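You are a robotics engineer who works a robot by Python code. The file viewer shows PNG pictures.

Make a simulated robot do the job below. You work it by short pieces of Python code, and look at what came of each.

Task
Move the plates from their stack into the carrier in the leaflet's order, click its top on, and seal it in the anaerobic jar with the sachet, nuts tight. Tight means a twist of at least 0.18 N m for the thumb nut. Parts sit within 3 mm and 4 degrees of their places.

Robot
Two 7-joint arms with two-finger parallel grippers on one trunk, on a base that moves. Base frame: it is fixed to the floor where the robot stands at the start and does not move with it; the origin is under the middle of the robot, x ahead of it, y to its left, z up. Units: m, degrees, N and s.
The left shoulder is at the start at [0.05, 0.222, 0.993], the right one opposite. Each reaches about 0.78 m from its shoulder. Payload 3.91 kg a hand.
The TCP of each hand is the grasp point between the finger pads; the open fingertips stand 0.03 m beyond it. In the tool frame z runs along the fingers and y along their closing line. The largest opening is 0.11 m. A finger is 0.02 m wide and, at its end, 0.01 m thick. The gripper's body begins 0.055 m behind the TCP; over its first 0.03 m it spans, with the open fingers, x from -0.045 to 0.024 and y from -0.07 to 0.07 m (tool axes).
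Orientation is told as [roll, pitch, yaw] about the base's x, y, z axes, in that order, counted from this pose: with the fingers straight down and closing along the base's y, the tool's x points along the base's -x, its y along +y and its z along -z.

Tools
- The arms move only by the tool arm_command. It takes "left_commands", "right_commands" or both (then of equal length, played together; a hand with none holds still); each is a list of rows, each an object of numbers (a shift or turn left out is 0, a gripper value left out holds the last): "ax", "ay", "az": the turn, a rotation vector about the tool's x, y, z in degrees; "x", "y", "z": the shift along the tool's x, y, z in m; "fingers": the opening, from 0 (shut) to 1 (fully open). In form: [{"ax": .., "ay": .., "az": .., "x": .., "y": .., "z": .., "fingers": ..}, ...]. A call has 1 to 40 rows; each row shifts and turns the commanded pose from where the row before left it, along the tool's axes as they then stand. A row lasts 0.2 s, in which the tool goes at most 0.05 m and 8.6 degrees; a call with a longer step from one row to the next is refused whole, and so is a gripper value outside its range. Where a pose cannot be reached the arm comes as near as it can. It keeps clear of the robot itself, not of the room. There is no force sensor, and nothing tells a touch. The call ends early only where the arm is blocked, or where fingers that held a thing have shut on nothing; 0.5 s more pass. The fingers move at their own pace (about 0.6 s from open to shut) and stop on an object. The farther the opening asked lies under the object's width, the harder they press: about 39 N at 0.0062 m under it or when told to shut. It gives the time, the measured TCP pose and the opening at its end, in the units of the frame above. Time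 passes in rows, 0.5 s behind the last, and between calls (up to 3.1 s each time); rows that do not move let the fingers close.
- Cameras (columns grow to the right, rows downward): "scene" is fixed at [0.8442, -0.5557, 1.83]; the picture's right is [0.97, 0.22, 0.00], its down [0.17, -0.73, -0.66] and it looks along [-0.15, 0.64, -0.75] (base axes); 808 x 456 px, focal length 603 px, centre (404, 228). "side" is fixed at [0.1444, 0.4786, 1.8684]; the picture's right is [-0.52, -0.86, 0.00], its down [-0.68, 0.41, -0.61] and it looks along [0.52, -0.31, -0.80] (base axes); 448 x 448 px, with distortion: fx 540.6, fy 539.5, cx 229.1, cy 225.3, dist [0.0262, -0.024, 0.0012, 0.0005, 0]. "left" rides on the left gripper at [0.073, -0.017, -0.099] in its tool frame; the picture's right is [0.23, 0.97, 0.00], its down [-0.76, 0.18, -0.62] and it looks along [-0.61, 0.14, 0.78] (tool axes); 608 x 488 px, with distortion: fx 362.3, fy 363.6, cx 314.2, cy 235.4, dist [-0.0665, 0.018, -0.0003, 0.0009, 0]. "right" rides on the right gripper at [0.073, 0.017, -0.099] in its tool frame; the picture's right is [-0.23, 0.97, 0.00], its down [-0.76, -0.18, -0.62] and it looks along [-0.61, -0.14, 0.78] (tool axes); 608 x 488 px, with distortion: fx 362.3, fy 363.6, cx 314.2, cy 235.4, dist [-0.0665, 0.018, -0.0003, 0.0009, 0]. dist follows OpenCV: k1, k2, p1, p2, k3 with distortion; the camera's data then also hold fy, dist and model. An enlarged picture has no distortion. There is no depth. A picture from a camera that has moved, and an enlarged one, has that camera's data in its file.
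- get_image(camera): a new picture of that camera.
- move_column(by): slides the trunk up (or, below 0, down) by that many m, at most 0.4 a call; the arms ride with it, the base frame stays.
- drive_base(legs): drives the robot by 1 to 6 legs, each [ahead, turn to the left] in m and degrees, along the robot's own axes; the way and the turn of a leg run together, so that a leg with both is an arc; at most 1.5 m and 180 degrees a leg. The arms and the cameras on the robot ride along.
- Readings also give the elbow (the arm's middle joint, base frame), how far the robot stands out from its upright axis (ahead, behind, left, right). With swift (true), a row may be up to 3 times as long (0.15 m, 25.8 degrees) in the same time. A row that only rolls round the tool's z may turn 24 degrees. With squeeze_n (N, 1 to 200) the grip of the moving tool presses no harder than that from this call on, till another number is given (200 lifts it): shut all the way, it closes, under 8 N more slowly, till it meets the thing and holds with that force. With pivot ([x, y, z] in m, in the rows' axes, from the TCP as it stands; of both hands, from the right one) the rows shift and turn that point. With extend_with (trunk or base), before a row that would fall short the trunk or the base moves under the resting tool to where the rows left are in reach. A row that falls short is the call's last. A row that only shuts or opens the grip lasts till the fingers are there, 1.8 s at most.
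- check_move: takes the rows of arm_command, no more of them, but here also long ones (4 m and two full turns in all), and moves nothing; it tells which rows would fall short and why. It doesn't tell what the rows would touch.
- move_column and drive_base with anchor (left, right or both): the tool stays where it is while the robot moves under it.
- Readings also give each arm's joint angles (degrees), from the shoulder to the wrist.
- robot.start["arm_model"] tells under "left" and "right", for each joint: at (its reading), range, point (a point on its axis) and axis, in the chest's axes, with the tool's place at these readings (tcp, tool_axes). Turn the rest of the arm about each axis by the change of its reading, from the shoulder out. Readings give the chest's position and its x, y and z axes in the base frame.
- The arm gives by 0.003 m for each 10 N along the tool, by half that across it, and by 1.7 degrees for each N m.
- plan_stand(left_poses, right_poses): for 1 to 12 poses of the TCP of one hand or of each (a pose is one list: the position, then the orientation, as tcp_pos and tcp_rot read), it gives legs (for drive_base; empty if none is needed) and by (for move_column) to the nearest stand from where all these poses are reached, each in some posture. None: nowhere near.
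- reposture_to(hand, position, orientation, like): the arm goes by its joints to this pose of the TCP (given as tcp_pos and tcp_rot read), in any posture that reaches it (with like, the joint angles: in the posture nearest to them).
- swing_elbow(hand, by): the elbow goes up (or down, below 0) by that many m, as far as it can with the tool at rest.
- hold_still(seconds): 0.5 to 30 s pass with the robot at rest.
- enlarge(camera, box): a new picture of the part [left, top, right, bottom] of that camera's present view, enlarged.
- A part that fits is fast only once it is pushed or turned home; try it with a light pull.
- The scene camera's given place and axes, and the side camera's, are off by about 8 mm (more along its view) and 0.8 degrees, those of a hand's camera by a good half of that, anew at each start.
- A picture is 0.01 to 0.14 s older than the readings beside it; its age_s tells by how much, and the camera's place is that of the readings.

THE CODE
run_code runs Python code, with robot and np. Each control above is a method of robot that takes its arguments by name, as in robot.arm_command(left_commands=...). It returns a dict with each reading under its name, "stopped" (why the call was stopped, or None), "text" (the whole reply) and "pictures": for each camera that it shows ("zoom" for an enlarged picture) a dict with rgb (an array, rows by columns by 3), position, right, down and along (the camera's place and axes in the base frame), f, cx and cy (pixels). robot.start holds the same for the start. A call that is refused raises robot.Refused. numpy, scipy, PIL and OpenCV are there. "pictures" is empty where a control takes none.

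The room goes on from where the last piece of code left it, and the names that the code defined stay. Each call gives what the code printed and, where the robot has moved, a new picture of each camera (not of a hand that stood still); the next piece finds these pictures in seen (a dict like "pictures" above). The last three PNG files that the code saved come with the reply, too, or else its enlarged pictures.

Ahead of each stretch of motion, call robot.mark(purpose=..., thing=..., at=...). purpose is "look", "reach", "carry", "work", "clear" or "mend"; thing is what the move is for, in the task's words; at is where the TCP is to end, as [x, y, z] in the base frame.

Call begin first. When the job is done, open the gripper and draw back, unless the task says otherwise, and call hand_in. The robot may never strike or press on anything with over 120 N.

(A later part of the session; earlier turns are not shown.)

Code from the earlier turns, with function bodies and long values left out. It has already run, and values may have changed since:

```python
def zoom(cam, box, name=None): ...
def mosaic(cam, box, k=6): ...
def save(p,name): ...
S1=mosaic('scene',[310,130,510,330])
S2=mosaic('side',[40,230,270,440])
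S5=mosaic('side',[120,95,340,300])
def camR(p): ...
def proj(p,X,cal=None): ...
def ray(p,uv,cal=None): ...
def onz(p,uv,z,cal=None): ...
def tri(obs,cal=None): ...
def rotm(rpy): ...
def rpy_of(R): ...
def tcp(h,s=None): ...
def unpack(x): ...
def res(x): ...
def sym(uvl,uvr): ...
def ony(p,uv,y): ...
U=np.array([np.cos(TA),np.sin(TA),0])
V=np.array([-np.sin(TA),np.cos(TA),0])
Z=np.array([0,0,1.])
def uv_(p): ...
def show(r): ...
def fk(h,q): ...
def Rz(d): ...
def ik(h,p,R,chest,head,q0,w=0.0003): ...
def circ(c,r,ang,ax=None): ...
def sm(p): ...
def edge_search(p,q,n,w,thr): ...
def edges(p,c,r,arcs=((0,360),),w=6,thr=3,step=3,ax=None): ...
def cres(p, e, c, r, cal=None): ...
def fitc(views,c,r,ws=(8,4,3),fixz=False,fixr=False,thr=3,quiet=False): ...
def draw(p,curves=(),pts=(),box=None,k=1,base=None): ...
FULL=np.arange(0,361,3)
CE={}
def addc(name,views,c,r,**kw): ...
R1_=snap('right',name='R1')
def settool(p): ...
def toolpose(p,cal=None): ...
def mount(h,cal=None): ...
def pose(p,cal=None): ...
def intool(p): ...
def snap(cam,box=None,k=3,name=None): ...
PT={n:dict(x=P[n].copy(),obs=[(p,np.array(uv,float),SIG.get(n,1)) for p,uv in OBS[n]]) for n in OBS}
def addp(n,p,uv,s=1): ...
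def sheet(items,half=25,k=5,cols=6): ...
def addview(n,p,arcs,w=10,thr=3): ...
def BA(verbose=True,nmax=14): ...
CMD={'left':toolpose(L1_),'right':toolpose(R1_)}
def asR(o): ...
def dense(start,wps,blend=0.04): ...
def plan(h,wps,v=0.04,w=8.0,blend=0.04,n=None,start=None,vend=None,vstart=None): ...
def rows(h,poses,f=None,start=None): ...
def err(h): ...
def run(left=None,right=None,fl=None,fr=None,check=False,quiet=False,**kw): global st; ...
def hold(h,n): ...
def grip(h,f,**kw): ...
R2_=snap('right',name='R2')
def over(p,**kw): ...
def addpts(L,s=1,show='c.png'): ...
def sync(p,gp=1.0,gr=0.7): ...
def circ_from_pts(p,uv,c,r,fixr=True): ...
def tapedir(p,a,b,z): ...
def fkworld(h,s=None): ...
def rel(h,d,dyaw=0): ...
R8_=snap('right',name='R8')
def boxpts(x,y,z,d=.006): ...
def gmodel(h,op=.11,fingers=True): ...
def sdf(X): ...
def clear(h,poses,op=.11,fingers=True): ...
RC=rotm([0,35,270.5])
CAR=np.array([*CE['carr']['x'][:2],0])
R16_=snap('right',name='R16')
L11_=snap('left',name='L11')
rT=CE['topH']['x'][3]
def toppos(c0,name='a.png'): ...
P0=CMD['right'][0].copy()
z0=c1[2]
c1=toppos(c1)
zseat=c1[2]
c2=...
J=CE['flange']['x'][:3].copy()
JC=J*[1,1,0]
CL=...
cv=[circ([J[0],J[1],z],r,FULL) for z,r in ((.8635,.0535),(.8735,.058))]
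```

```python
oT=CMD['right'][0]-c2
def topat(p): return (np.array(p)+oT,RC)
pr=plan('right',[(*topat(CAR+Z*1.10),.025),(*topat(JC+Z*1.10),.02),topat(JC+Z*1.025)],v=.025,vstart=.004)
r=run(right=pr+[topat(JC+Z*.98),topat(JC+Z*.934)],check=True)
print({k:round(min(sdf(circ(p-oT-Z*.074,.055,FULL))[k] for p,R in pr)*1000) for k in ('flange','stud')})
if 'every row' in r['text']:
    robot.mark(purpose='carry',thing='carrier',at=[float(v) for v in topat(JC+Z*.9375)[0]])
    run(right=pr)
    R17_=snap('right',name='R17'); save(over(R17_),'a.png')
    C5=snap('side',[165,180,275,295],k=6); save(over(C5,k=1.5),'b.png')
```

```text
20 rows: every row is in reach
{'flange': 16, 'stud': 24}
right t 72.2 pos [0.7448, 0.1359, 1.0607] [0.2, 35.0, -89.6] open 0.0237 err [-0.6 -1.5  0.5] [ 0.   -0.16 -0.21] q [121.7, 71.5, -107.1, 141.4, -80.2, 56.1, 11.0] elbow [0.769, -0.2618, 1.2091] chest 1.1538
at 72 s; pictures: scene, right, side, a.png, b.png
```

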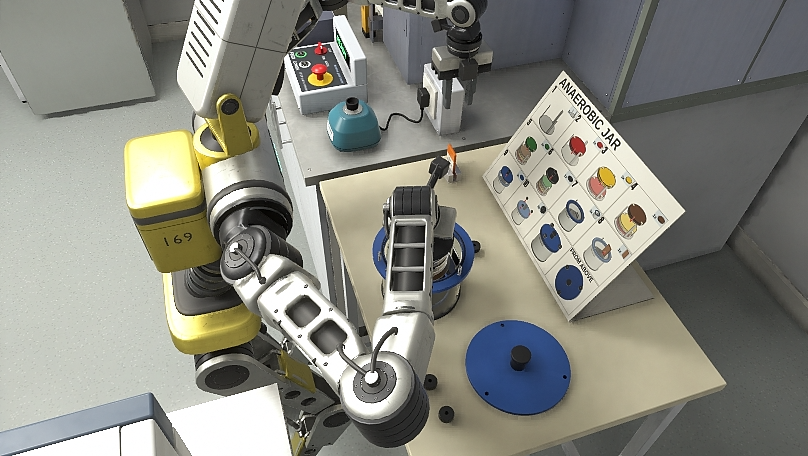

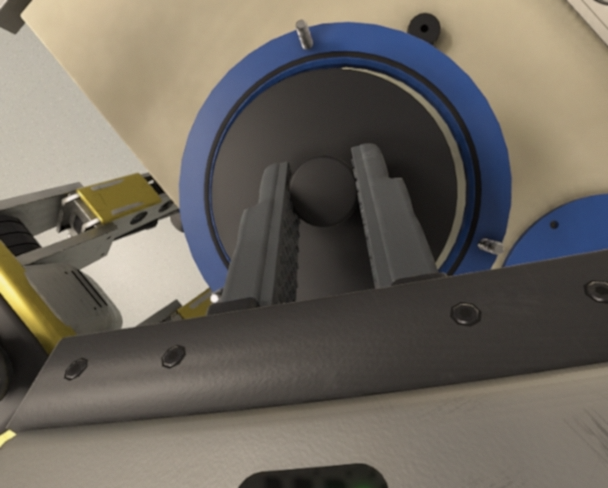

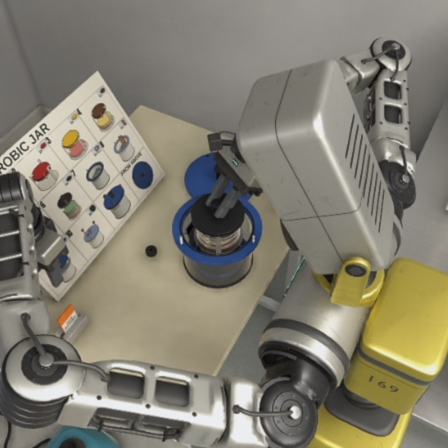

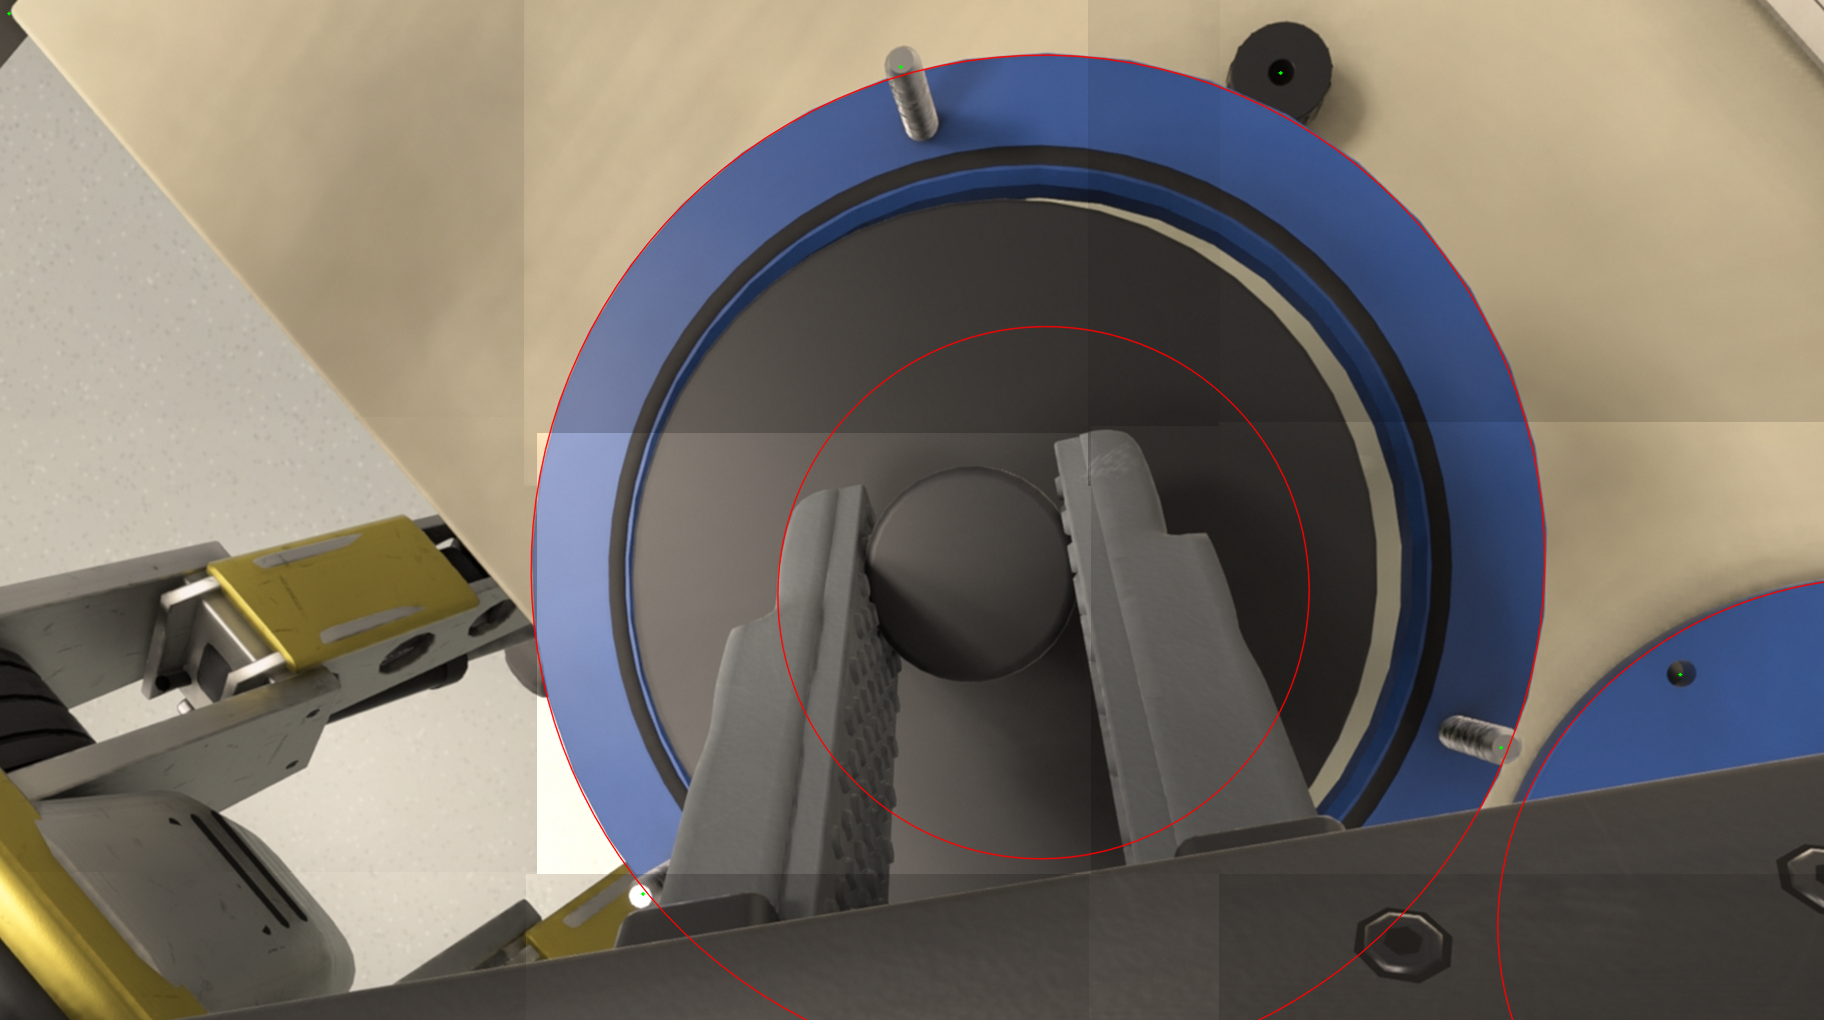

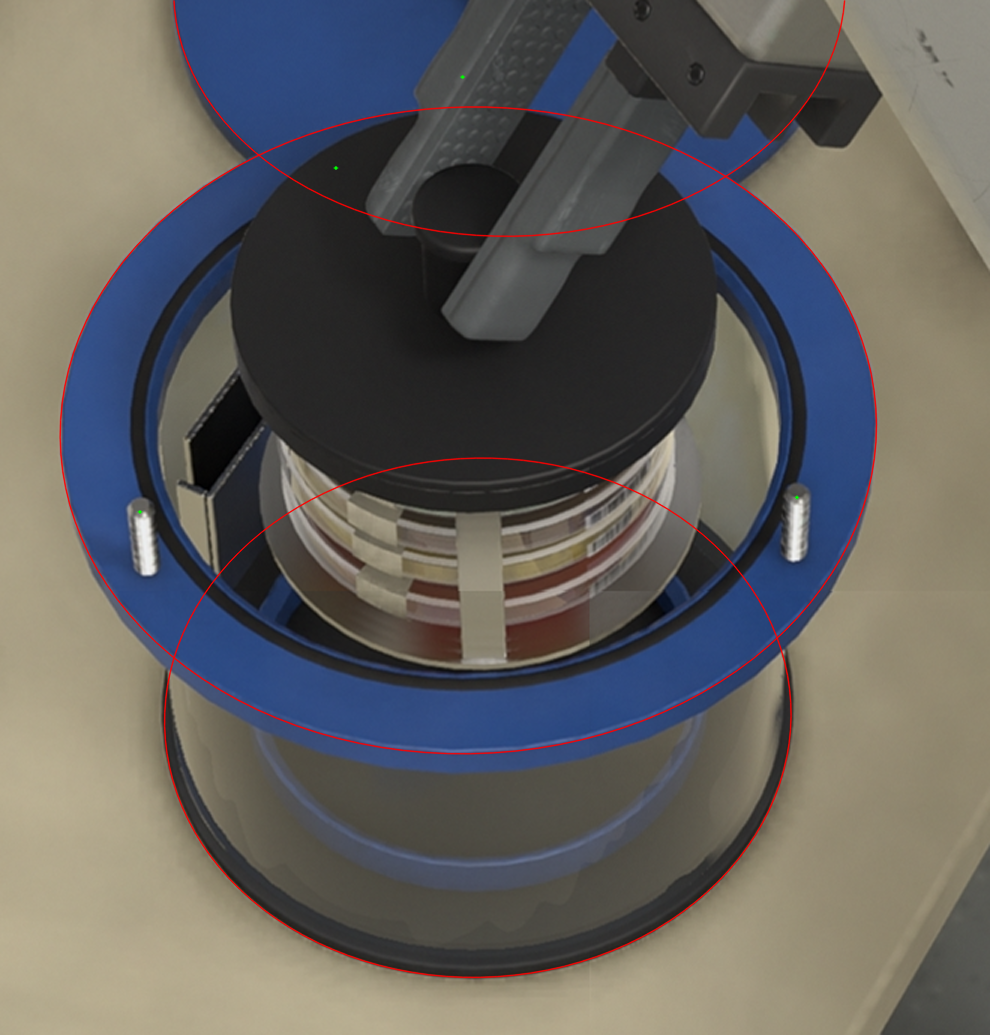

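```python
addview('flange',R17_,[(-15,80),(100,195)],w=6); addpts([('nutC',R17_,(1281,72.5)),('hole3',R17_,(1681.5,673.5))],show=None)
BA(False)
a,R=toolpose(R16_); xT=R.T@(CE['topH']['x'][:3]-a)
a,R=toolpose(R17_); ct=a+R@xT; J=CE['flange']['x'][:3].copy(); JC=J*[1,1,0]; print('top',ct,'off',(ct-J)*1000)
fitc([(C5,[(-10,60),(-120,-85)])],ct,rT,fixr=True,fixz=True); fitc([(C5,[(40,70),(-130,-95)])],ct-Z*.071,.0521,fixr=True,fixz=True)
d=(J-ct)*[.8,.8,0]
run(right=plan('right',[rel('right',d+Z*-.012),rel('right',d+Z*(.954-ct[2]))],v=.014,vend=.003))
R18_=snap('right',name='R18'); save(over(R18_),'a.png')
C6=snap('side',[165,180,275,295],k=6); save(over(C6,k=1.5),'b.png')
a,R=toolpose(R18_); ct=a+R@xT; print('top',ct,'off',(ct-J)*1000)
```

```text
flange shift mm [ 0.25  0.11 -0.03  0.  ] 64 med 0.37
cost 251.5 it 1 bad [(('hold2', 'side', None), 2.2)] FG [0.0096 0.0555 0.0297]
top [0.7445 0.1458 1.0245] off [-0.5789 -1.6824 44.6491]
c [0.7443 0.1455 1.0245] r 0.05425 n [34] med 0.06
c [0.7437 0.1455 0.9535] r 0.0521 n [15] med 0.13
right t 73.8 pos [0.7457, 0.1376, 0.9901] [0.2, 35.0, -89.8] open 0.0237 err [-0.2 -1.2  0.4] [ 0.   -0.16 -0.41] q [113.4, 70.8, -116.8, 142.8, -97.7, 47.1, 14.6] elbow [0.7784, -0.2523, 1.1915] chest 1.1525
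top [0.7458 0.1482 0.9545] off [  0.6818   0.7125 -25.3082]
at 74 s; pictures: scene, right, side, a.png, b.png
```

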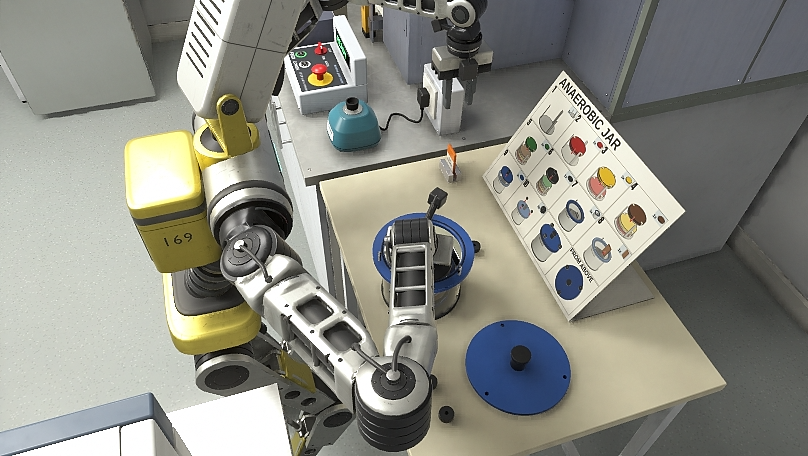

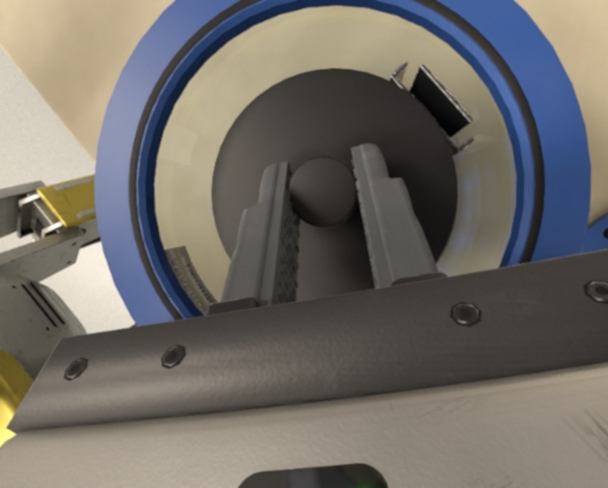

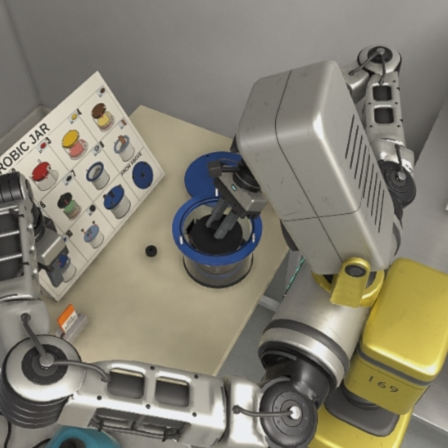

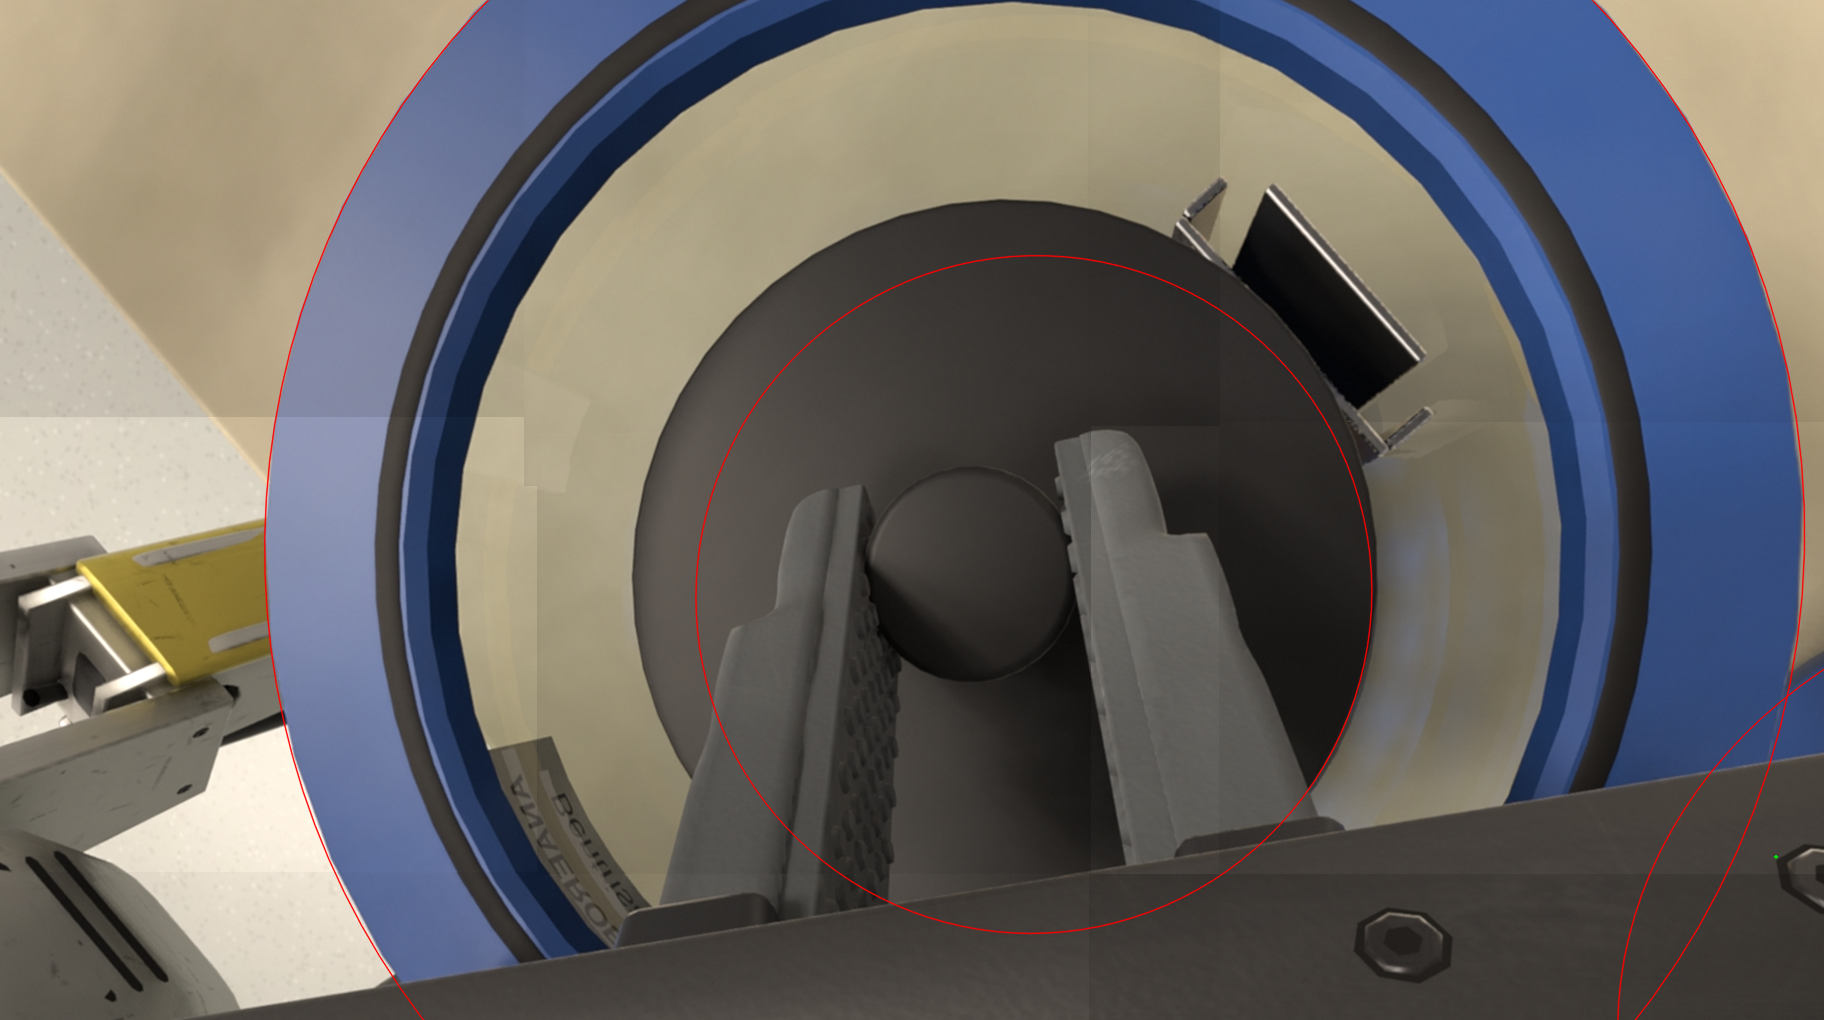

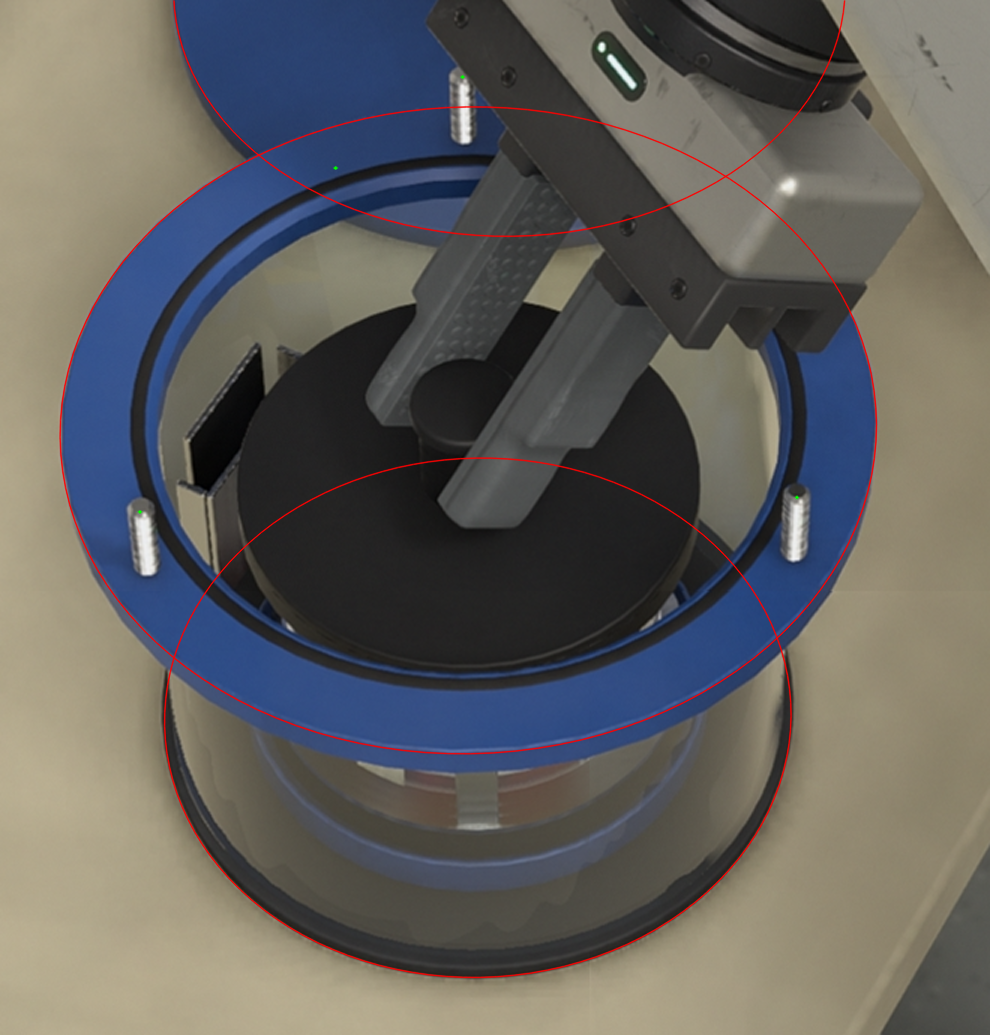

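```python
addview('flange',R18_,[(-15,30),(125,195)],w=6); BA(False)
a,R=toolpose(R18_); ct=a+R@xT; print('top',ct,'off',(ct-J)*1000)
d=(J-ct)*[.8,.8,0]; dz=.9355-ct[2]
run(right=plan('right',[rel('right',d+Z*-.004),rel('right',d+Z*dz)],v=.005,vend=.002))
R19_=snap('right',name='R19')
addview('flange',R19_,[(10,22),(135,190)],w=10); BA(False)
a,R=toolpose(R19_); ct2=a+R@xT; print('top',ct2,'off',(ct2-J)*1000,'give',(ct2[2]-.9355)*1000)
C6=snap('side',[165,180,275,295],k=6); save(draw(C6,[circ(ct2,rT,FULL)],k=1.5),'b.png'); save(over(R19_,k=.7),'a.png')
```

```text
flange shift mm [-0.06 -0.12 -0.   -0.  ] 33 med 1.0
cost 254.8 it 1 bad [(('hold2', 'side', None), 2.2)] FG [0.0096 0.0555 0.0297]
top [0.7458 0.148  0.9548] off [  0.6812   0.486  -25.0767]
right t 75.0 pos [0.7432, 0.1386, 0.9747] [0.4, 35.3, -89.5] open 0.0237 err [-2.1  0.2  4.3] [ 0.3  -0.32 -0.23] q [110.3, 70.6, -118.1, 142.7, -102.4, 45.1, 15.8] elbow [0.7789, -0.2559, 1.1832] chest 1.1529
flange shift mm [-0.19  0.55 -0.   -0.  ] 19 med 0.6
cost 262.4 it 1 bad [(('hold2', 'side', None), 2.2)] FG [0.0096 0.0555 0.0296]
top [0.7444 0.1479 0.9387] off [ -0.7343   0.3521 -41.1329] give 3.2072926416197856
at 75 s; pictures: scene, right, side, b.png, a.png
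```

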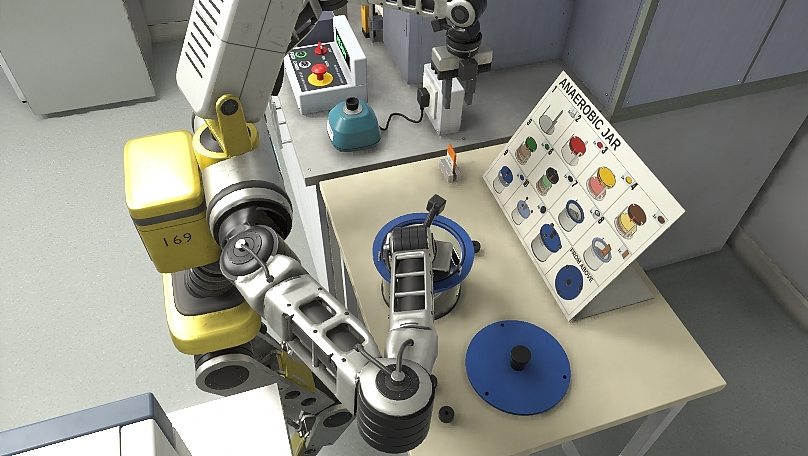

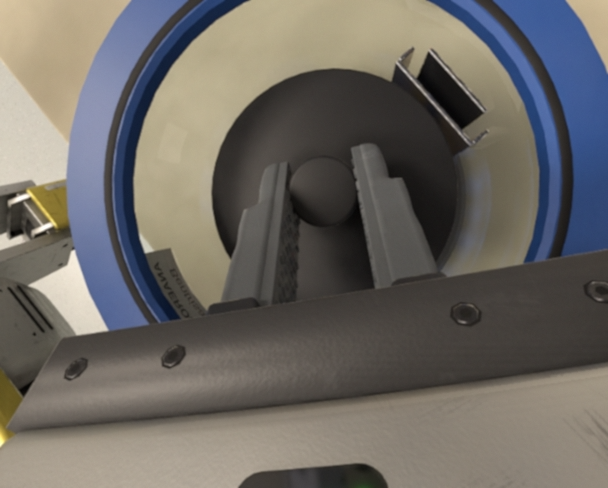

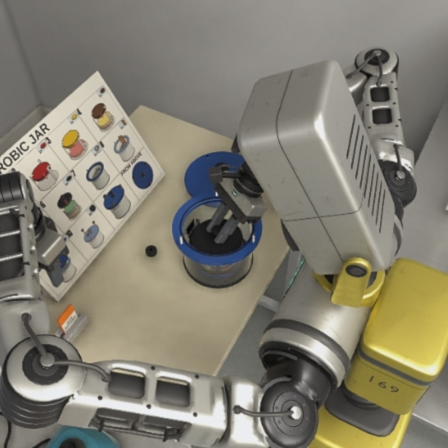

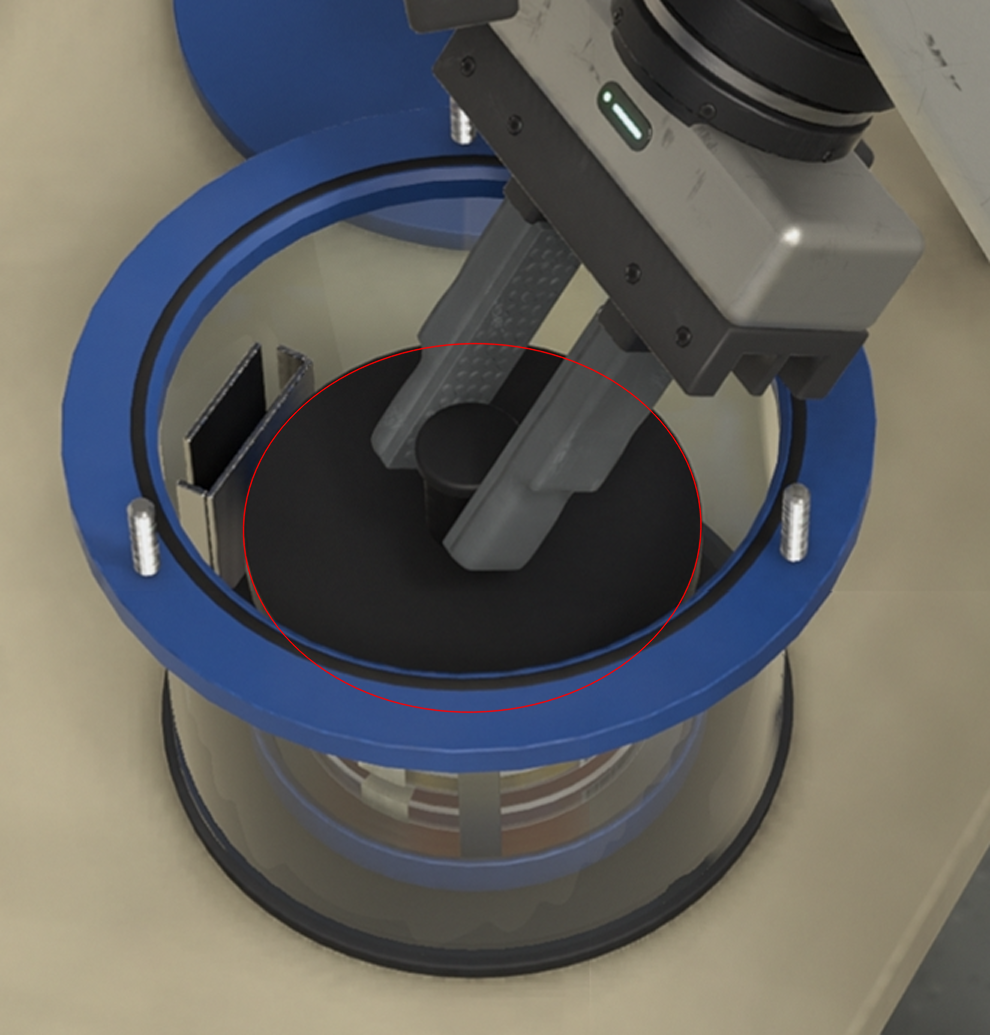

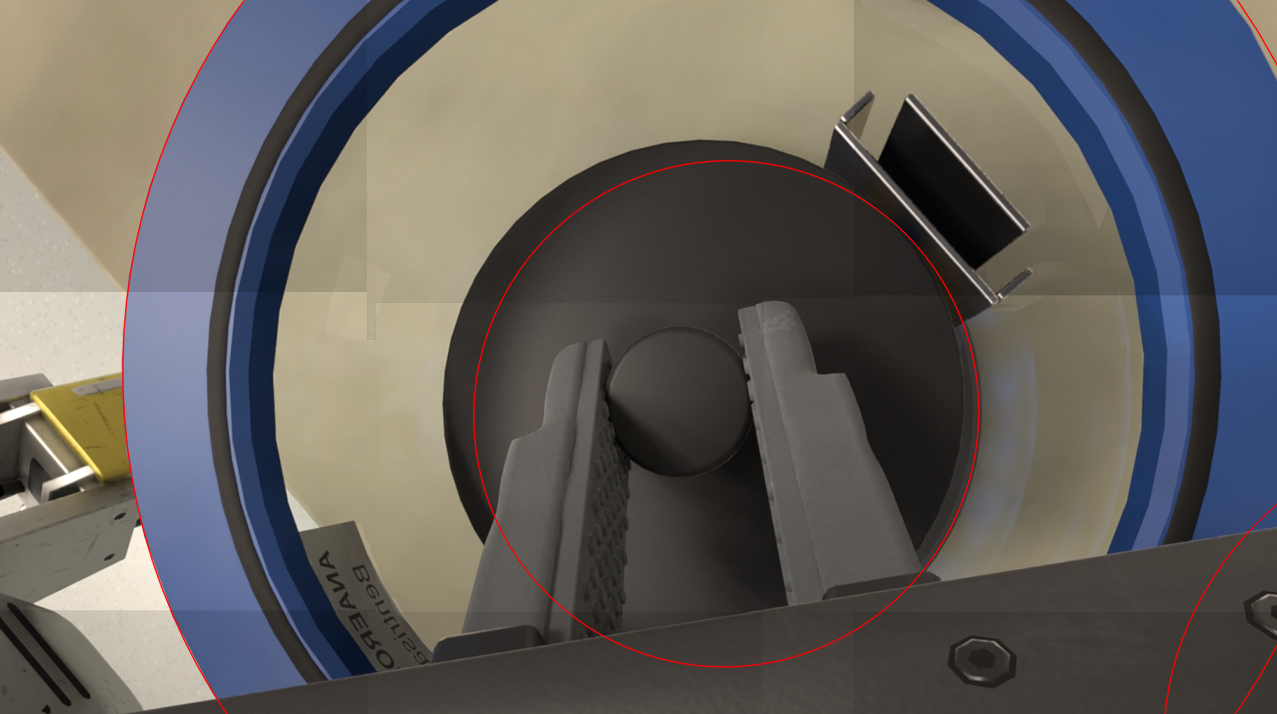

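```python
LID=CE['lid']['x'][:3].copy()
ang=lambda p,c:np.degrees(np.arctan2(p[1]-c[1],p[0]-c[0]))
aH=np.mean([(ang(PT[n]['x'],LID)+60)%120-60 for n in('hole1','hole2','hole3')]); aS=np.mean([(ang(PT[n]['x'],J)+60)%120-60 for n in('stud1','stud2','stud3')])
print(aH,aS,[np.linalg.norm((PT[n]['x']-LID)[:2]) for n in('hole1','hole2','hole3')],[np.linalg.norm((PT[n]['x']-J)[:2]) for n in('stud1','stud2','stud3')])
yP=-139.5; yL=yP+aH-aS
s1=tri([(S1,(835,88)),(S2,(112,535)),(L11_,(949,170))])[0]; s2=tri([(S1,(872,148)),(S2,(186,449)),(L11_,(912,334))])[0]; print(s1,s2,ang(s1,s2))
SA=(s1+s2)/2*[1,1,0]
robot.mark(purpose='clear',thing='carrier',at=[.745,.138,1.06])
run(right=[rel('right',[0,0,.003])]*3,fr={1:.45})
p0=CMD['right'][0]
pr=plan('right',[(p0*[1,1,0]+Z*1.075,RC,.04),(LID*[1,1,0]+Z*1.06,yL,.06),(LID*[1,1,0]+Z*.955,yL)],v=.04)
pl=plan('left',[(SA+Z*.985,-59.5)],v=.02)
clear('right',pr,.07); clear('left',pl,.04)
robot.mark(purpose='reach',thing='sachet (the right hand goes to the lid)',at=[float(SA[0]),float(SA[1]),.953])
run(left=hold('left',4)+pl,right=pr,fr={7:.6})
L12_=snap('left',name='L12'); save(over(L12_),'a.png')
R20_=snap('right',name='R20'); save(over(R20_),'b.png')
```

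```text
-4.600050325883468 -29.58386265362869 [np.float64(0.08417939787391102), np.float64(0.08411894096527207), np.float64(0.08393219515188419)] [np.float64(0.08412980848448919), np.float64(0.08431691591958887), np.float64(0.08439649143898252)]
[0.7372 0.5064 0.9337] [0.7559 0.4747 0.9337] 120.49590542600924
right t 75.8 pos [0.744, 0.1381, 0.9743] [0.4, 35.3, -89.5] open 0.05 err [-1.3 -0.3  0.9] [ 0.3  -0.32 -0.23] q [110.1, 70.7, -118.1, 142.8, -102.7, 45.0, 15.8] elbow [0.7828, -0.2526, 1.1826] chest 1.1526
{'leaflet': 112, 'flange': 18, 'stud': 22, 'table': 66}
{'leaflet': 76, 'flange': 207, 'stud': 209, 'table': 96}
left t 79.3 pos [0.7462, 0.4909, 0.9845] [0.1, -0.1, -59.5] open 0.0382 err [-0.3  0.4 -0.5] [-0.04 -0.14  0.  ] q [106.5, 30.6, -111.2, 82.4, 105.9, -79.6, -42.6] elbow [0.4702, 0.554, 1.2198] chest 1.152
right t 79.3 pos [0.9447, 0.0155, 0.957] [0.3, 0.0, -114.7] open 0.0659 err [-4.4 -2.2  2. ] [-0.12 -0.27 -0.18] q [114.2, 63.3, -122.4, 98.8, -81.1, 78.2, -2.9] elbow [0.7982, -0.2205, 1.2024] chest 1.152
at 79 s; pictures: scene, right, left, side, a.png, b.png
```

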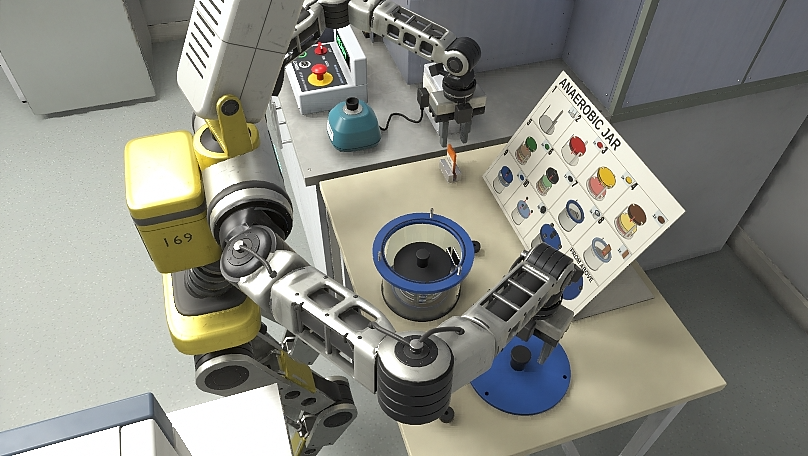

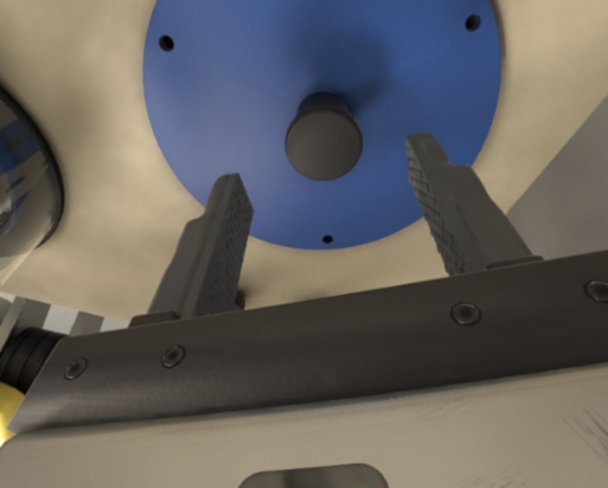

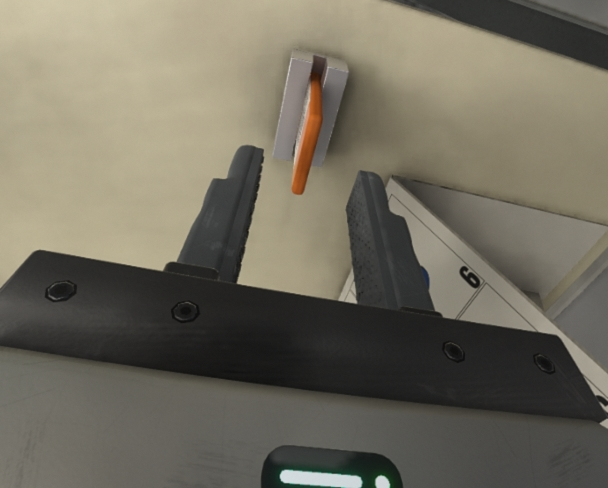

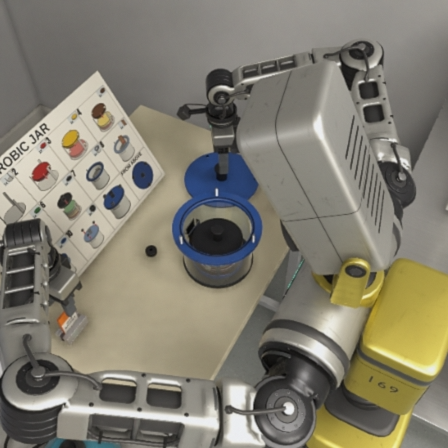

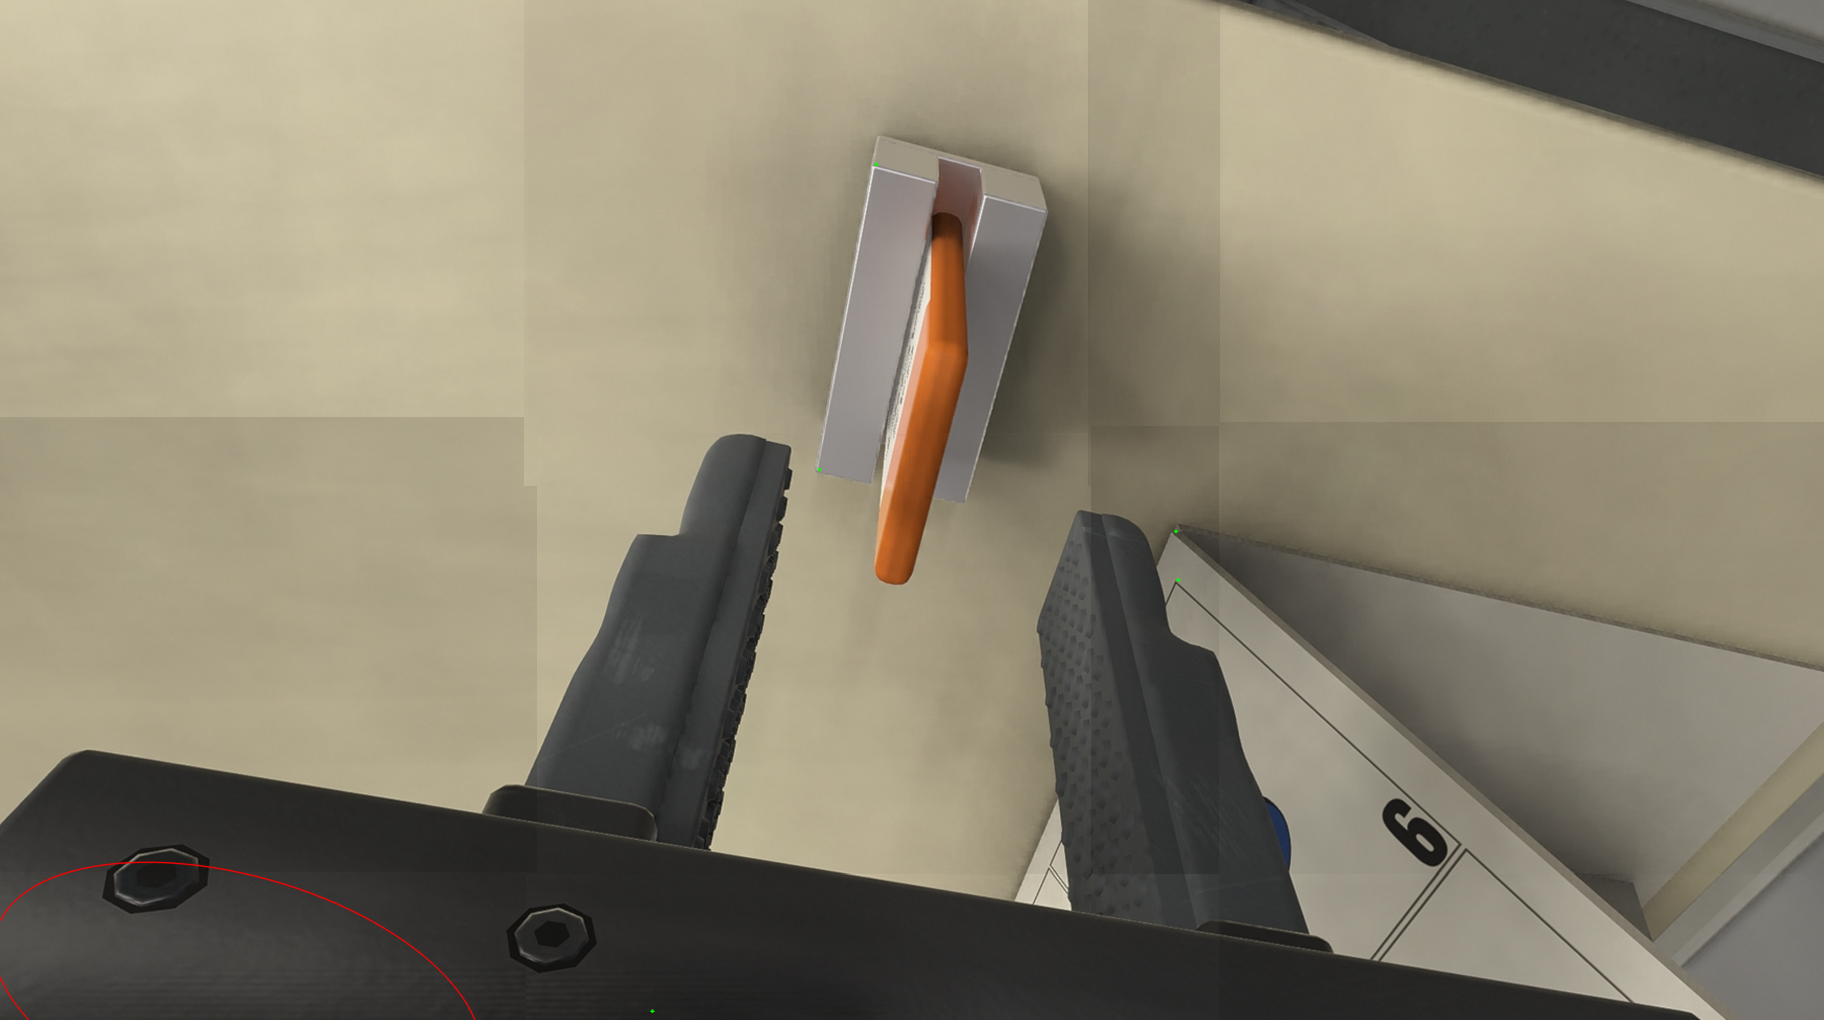

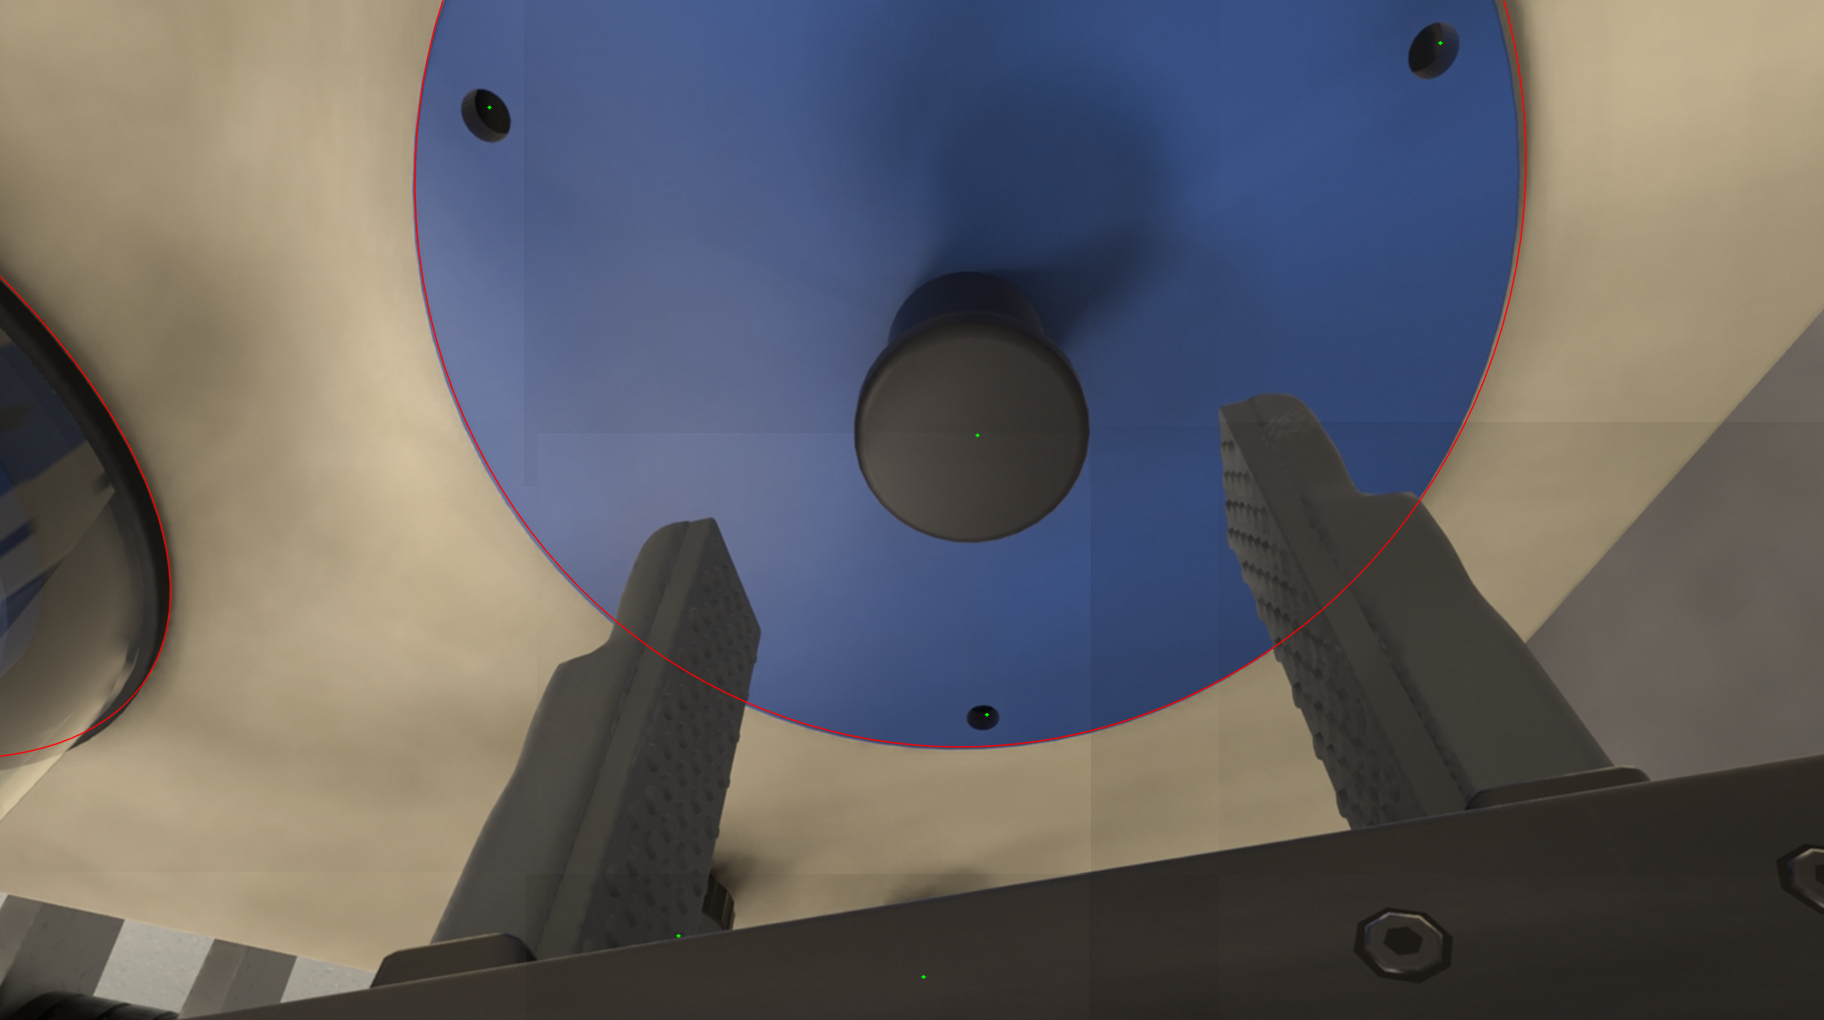

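```python
def holefit(p,n,r,w=10):
    y,E=fitc([(p,[(0,360)])],PT[n]['x'],r,ws=(w,4,3),fixz=True,quiet=True); return proj(p,y[:3]),y
for n in('hole1','hole2','hole3'):
    uv,y=holefit(R20_,n,.0037); print(n,uv,y); addp(n,R20_,uv,.7)
addview('lid',R20_,[(-50,-5),(110,185),(210,270)],w=10); addview('jarbase',R20_,[(-30,30)],w=6)
addpts([('hold1',L12_,(816,472),1.5),('hold2',L12_,(872,166),1.5),('frL',L12_,(1176,582),1)],show=None)
BA()
def boxlines(c,hu,hv,z0,z1,A=U,B=V):
    c=np.array([c[0],c[1],0]); q=[c+A*a*hu+B*b*hv for a,b in((1,1),(1,-1),(-1,-1),(-1,1),(1,1))]
    return [np.array(q)+Z*z0,np.array(q)+Z*z1]+[np.array([p+Z*z0,p+Z*z1]) for p in q[:4]]
B=boxlines(SA,.003,.02,.8625,.9345)
ims=[draw(S1,B,box=[760,60,940,330],k=3),draw(S2,B,box=[80,425,300,695],k=3),draw(L12_,B,box=[790,70,1090,610],k=1.5)]
save(np.hstack(ims),'a.png')
C7=snap('scene',[360,200,490,325],k=6); C8=snap('side',[165,180,275,295],k=6)
y,E=fitc([(C7,[(50,170)]),(C8,[(-110,0)])],ct2,rT); print((y[:3]-J)*1000)
save(draw(C7,[circ(y[:3],rT,FULL)],k=1.5),'b.png')
```

```text
hole1 [982.4947 717.3927] [ 0.9002 -0.0519  0.8664  0.0036]
hole2 [1433.2011   50.6521] [1.0317 0.0105 0.8664 0.0037]
hole3 [485.5225 115.5607] [0.9118 0.0932 0.8664 0.0037]
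lid shift mm [-1.09 -0.35 -0.19  0.  ] 59 med 0.21
jarbase shift mm [-0.6  -0.25 -0.   -0.  ] 6 med 0.03
cost 271.3 it 3 bad [(('hold2', 'side', None), 2.3)] FG [0.0096 0.0556 0.0296]
scene [ 1.02 -2.26 -5.28] [ 0.47  1.23 -0.27] sd [1.06 1.07 0.74] [0.05 0.05 0.03]
side [-0.27  0.51 -0.1 ] [ 0.41 -0.04  0.07] sd [1.   0.92 0.84] [0.04 0.05 0.04]
left [ 2.46  1.15 -4.48] [-0.12  0.22 -0.36] sd [0.21 0.25 0.42] [0.06 0.06 0.05]
right [-4.75  2.37  0.23] [-0.22  0.23  0.27] sd [0.17 0.22 0.38] [0.05 0.04 0.04]
('right', 73.8) [-0.16 -0.12  0.22] [-0.  0.  0.] sd [0.19 0.23 0.21] [0.06 0.06 0.06]
('right', 75.0) [-0.02 -0.44 -0.06] [-0.01 -0.   -0.  ] sd [0.35 0.25 0.38] [0.06 0.06 0.06]
('left', 79.3) [ 0.13  0.43 -0.31] [ 0.01  0.   -0.  ] sd [0.27 0.27 0.41] [0.06 0.06 0.06]
('right', 79.3) [0.78 0.18 0.23] [ 0.01  0.01 -0.  ] sd [0.29 0.27 0.23] [0.06 0.06 0.05]
lid [0.9488 0.0177 0.8664 0.0938] [0.26 0.24 0.5  0.17]
flange [0.7449 0.1476 0.9802 0.094 ] [0.17 0.16 0.41 0.12]
carr [0.6289 0.2763 0.8618 0.0521] [0.17 0.16 0.38 0.07]
top [1.1881 0.1232 0.8697 0.0541] [0.33 0.31 0.69 0.2 ]
jarbase [0.7452 0.1474 0.8594 0.0783] [0.19 0.18 0.45 0.13]
topH [0.6283 0.2772 0.9567 0.0543] [0.25 0.22 0.51 0.16]
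c [0.7448 0.1474 0.9395] r 0.05419 n [40, 37] med 0.02
[ -0.3202  -0.1214 -40.3249]
at 79 s; pictures: a.png, b.png
```

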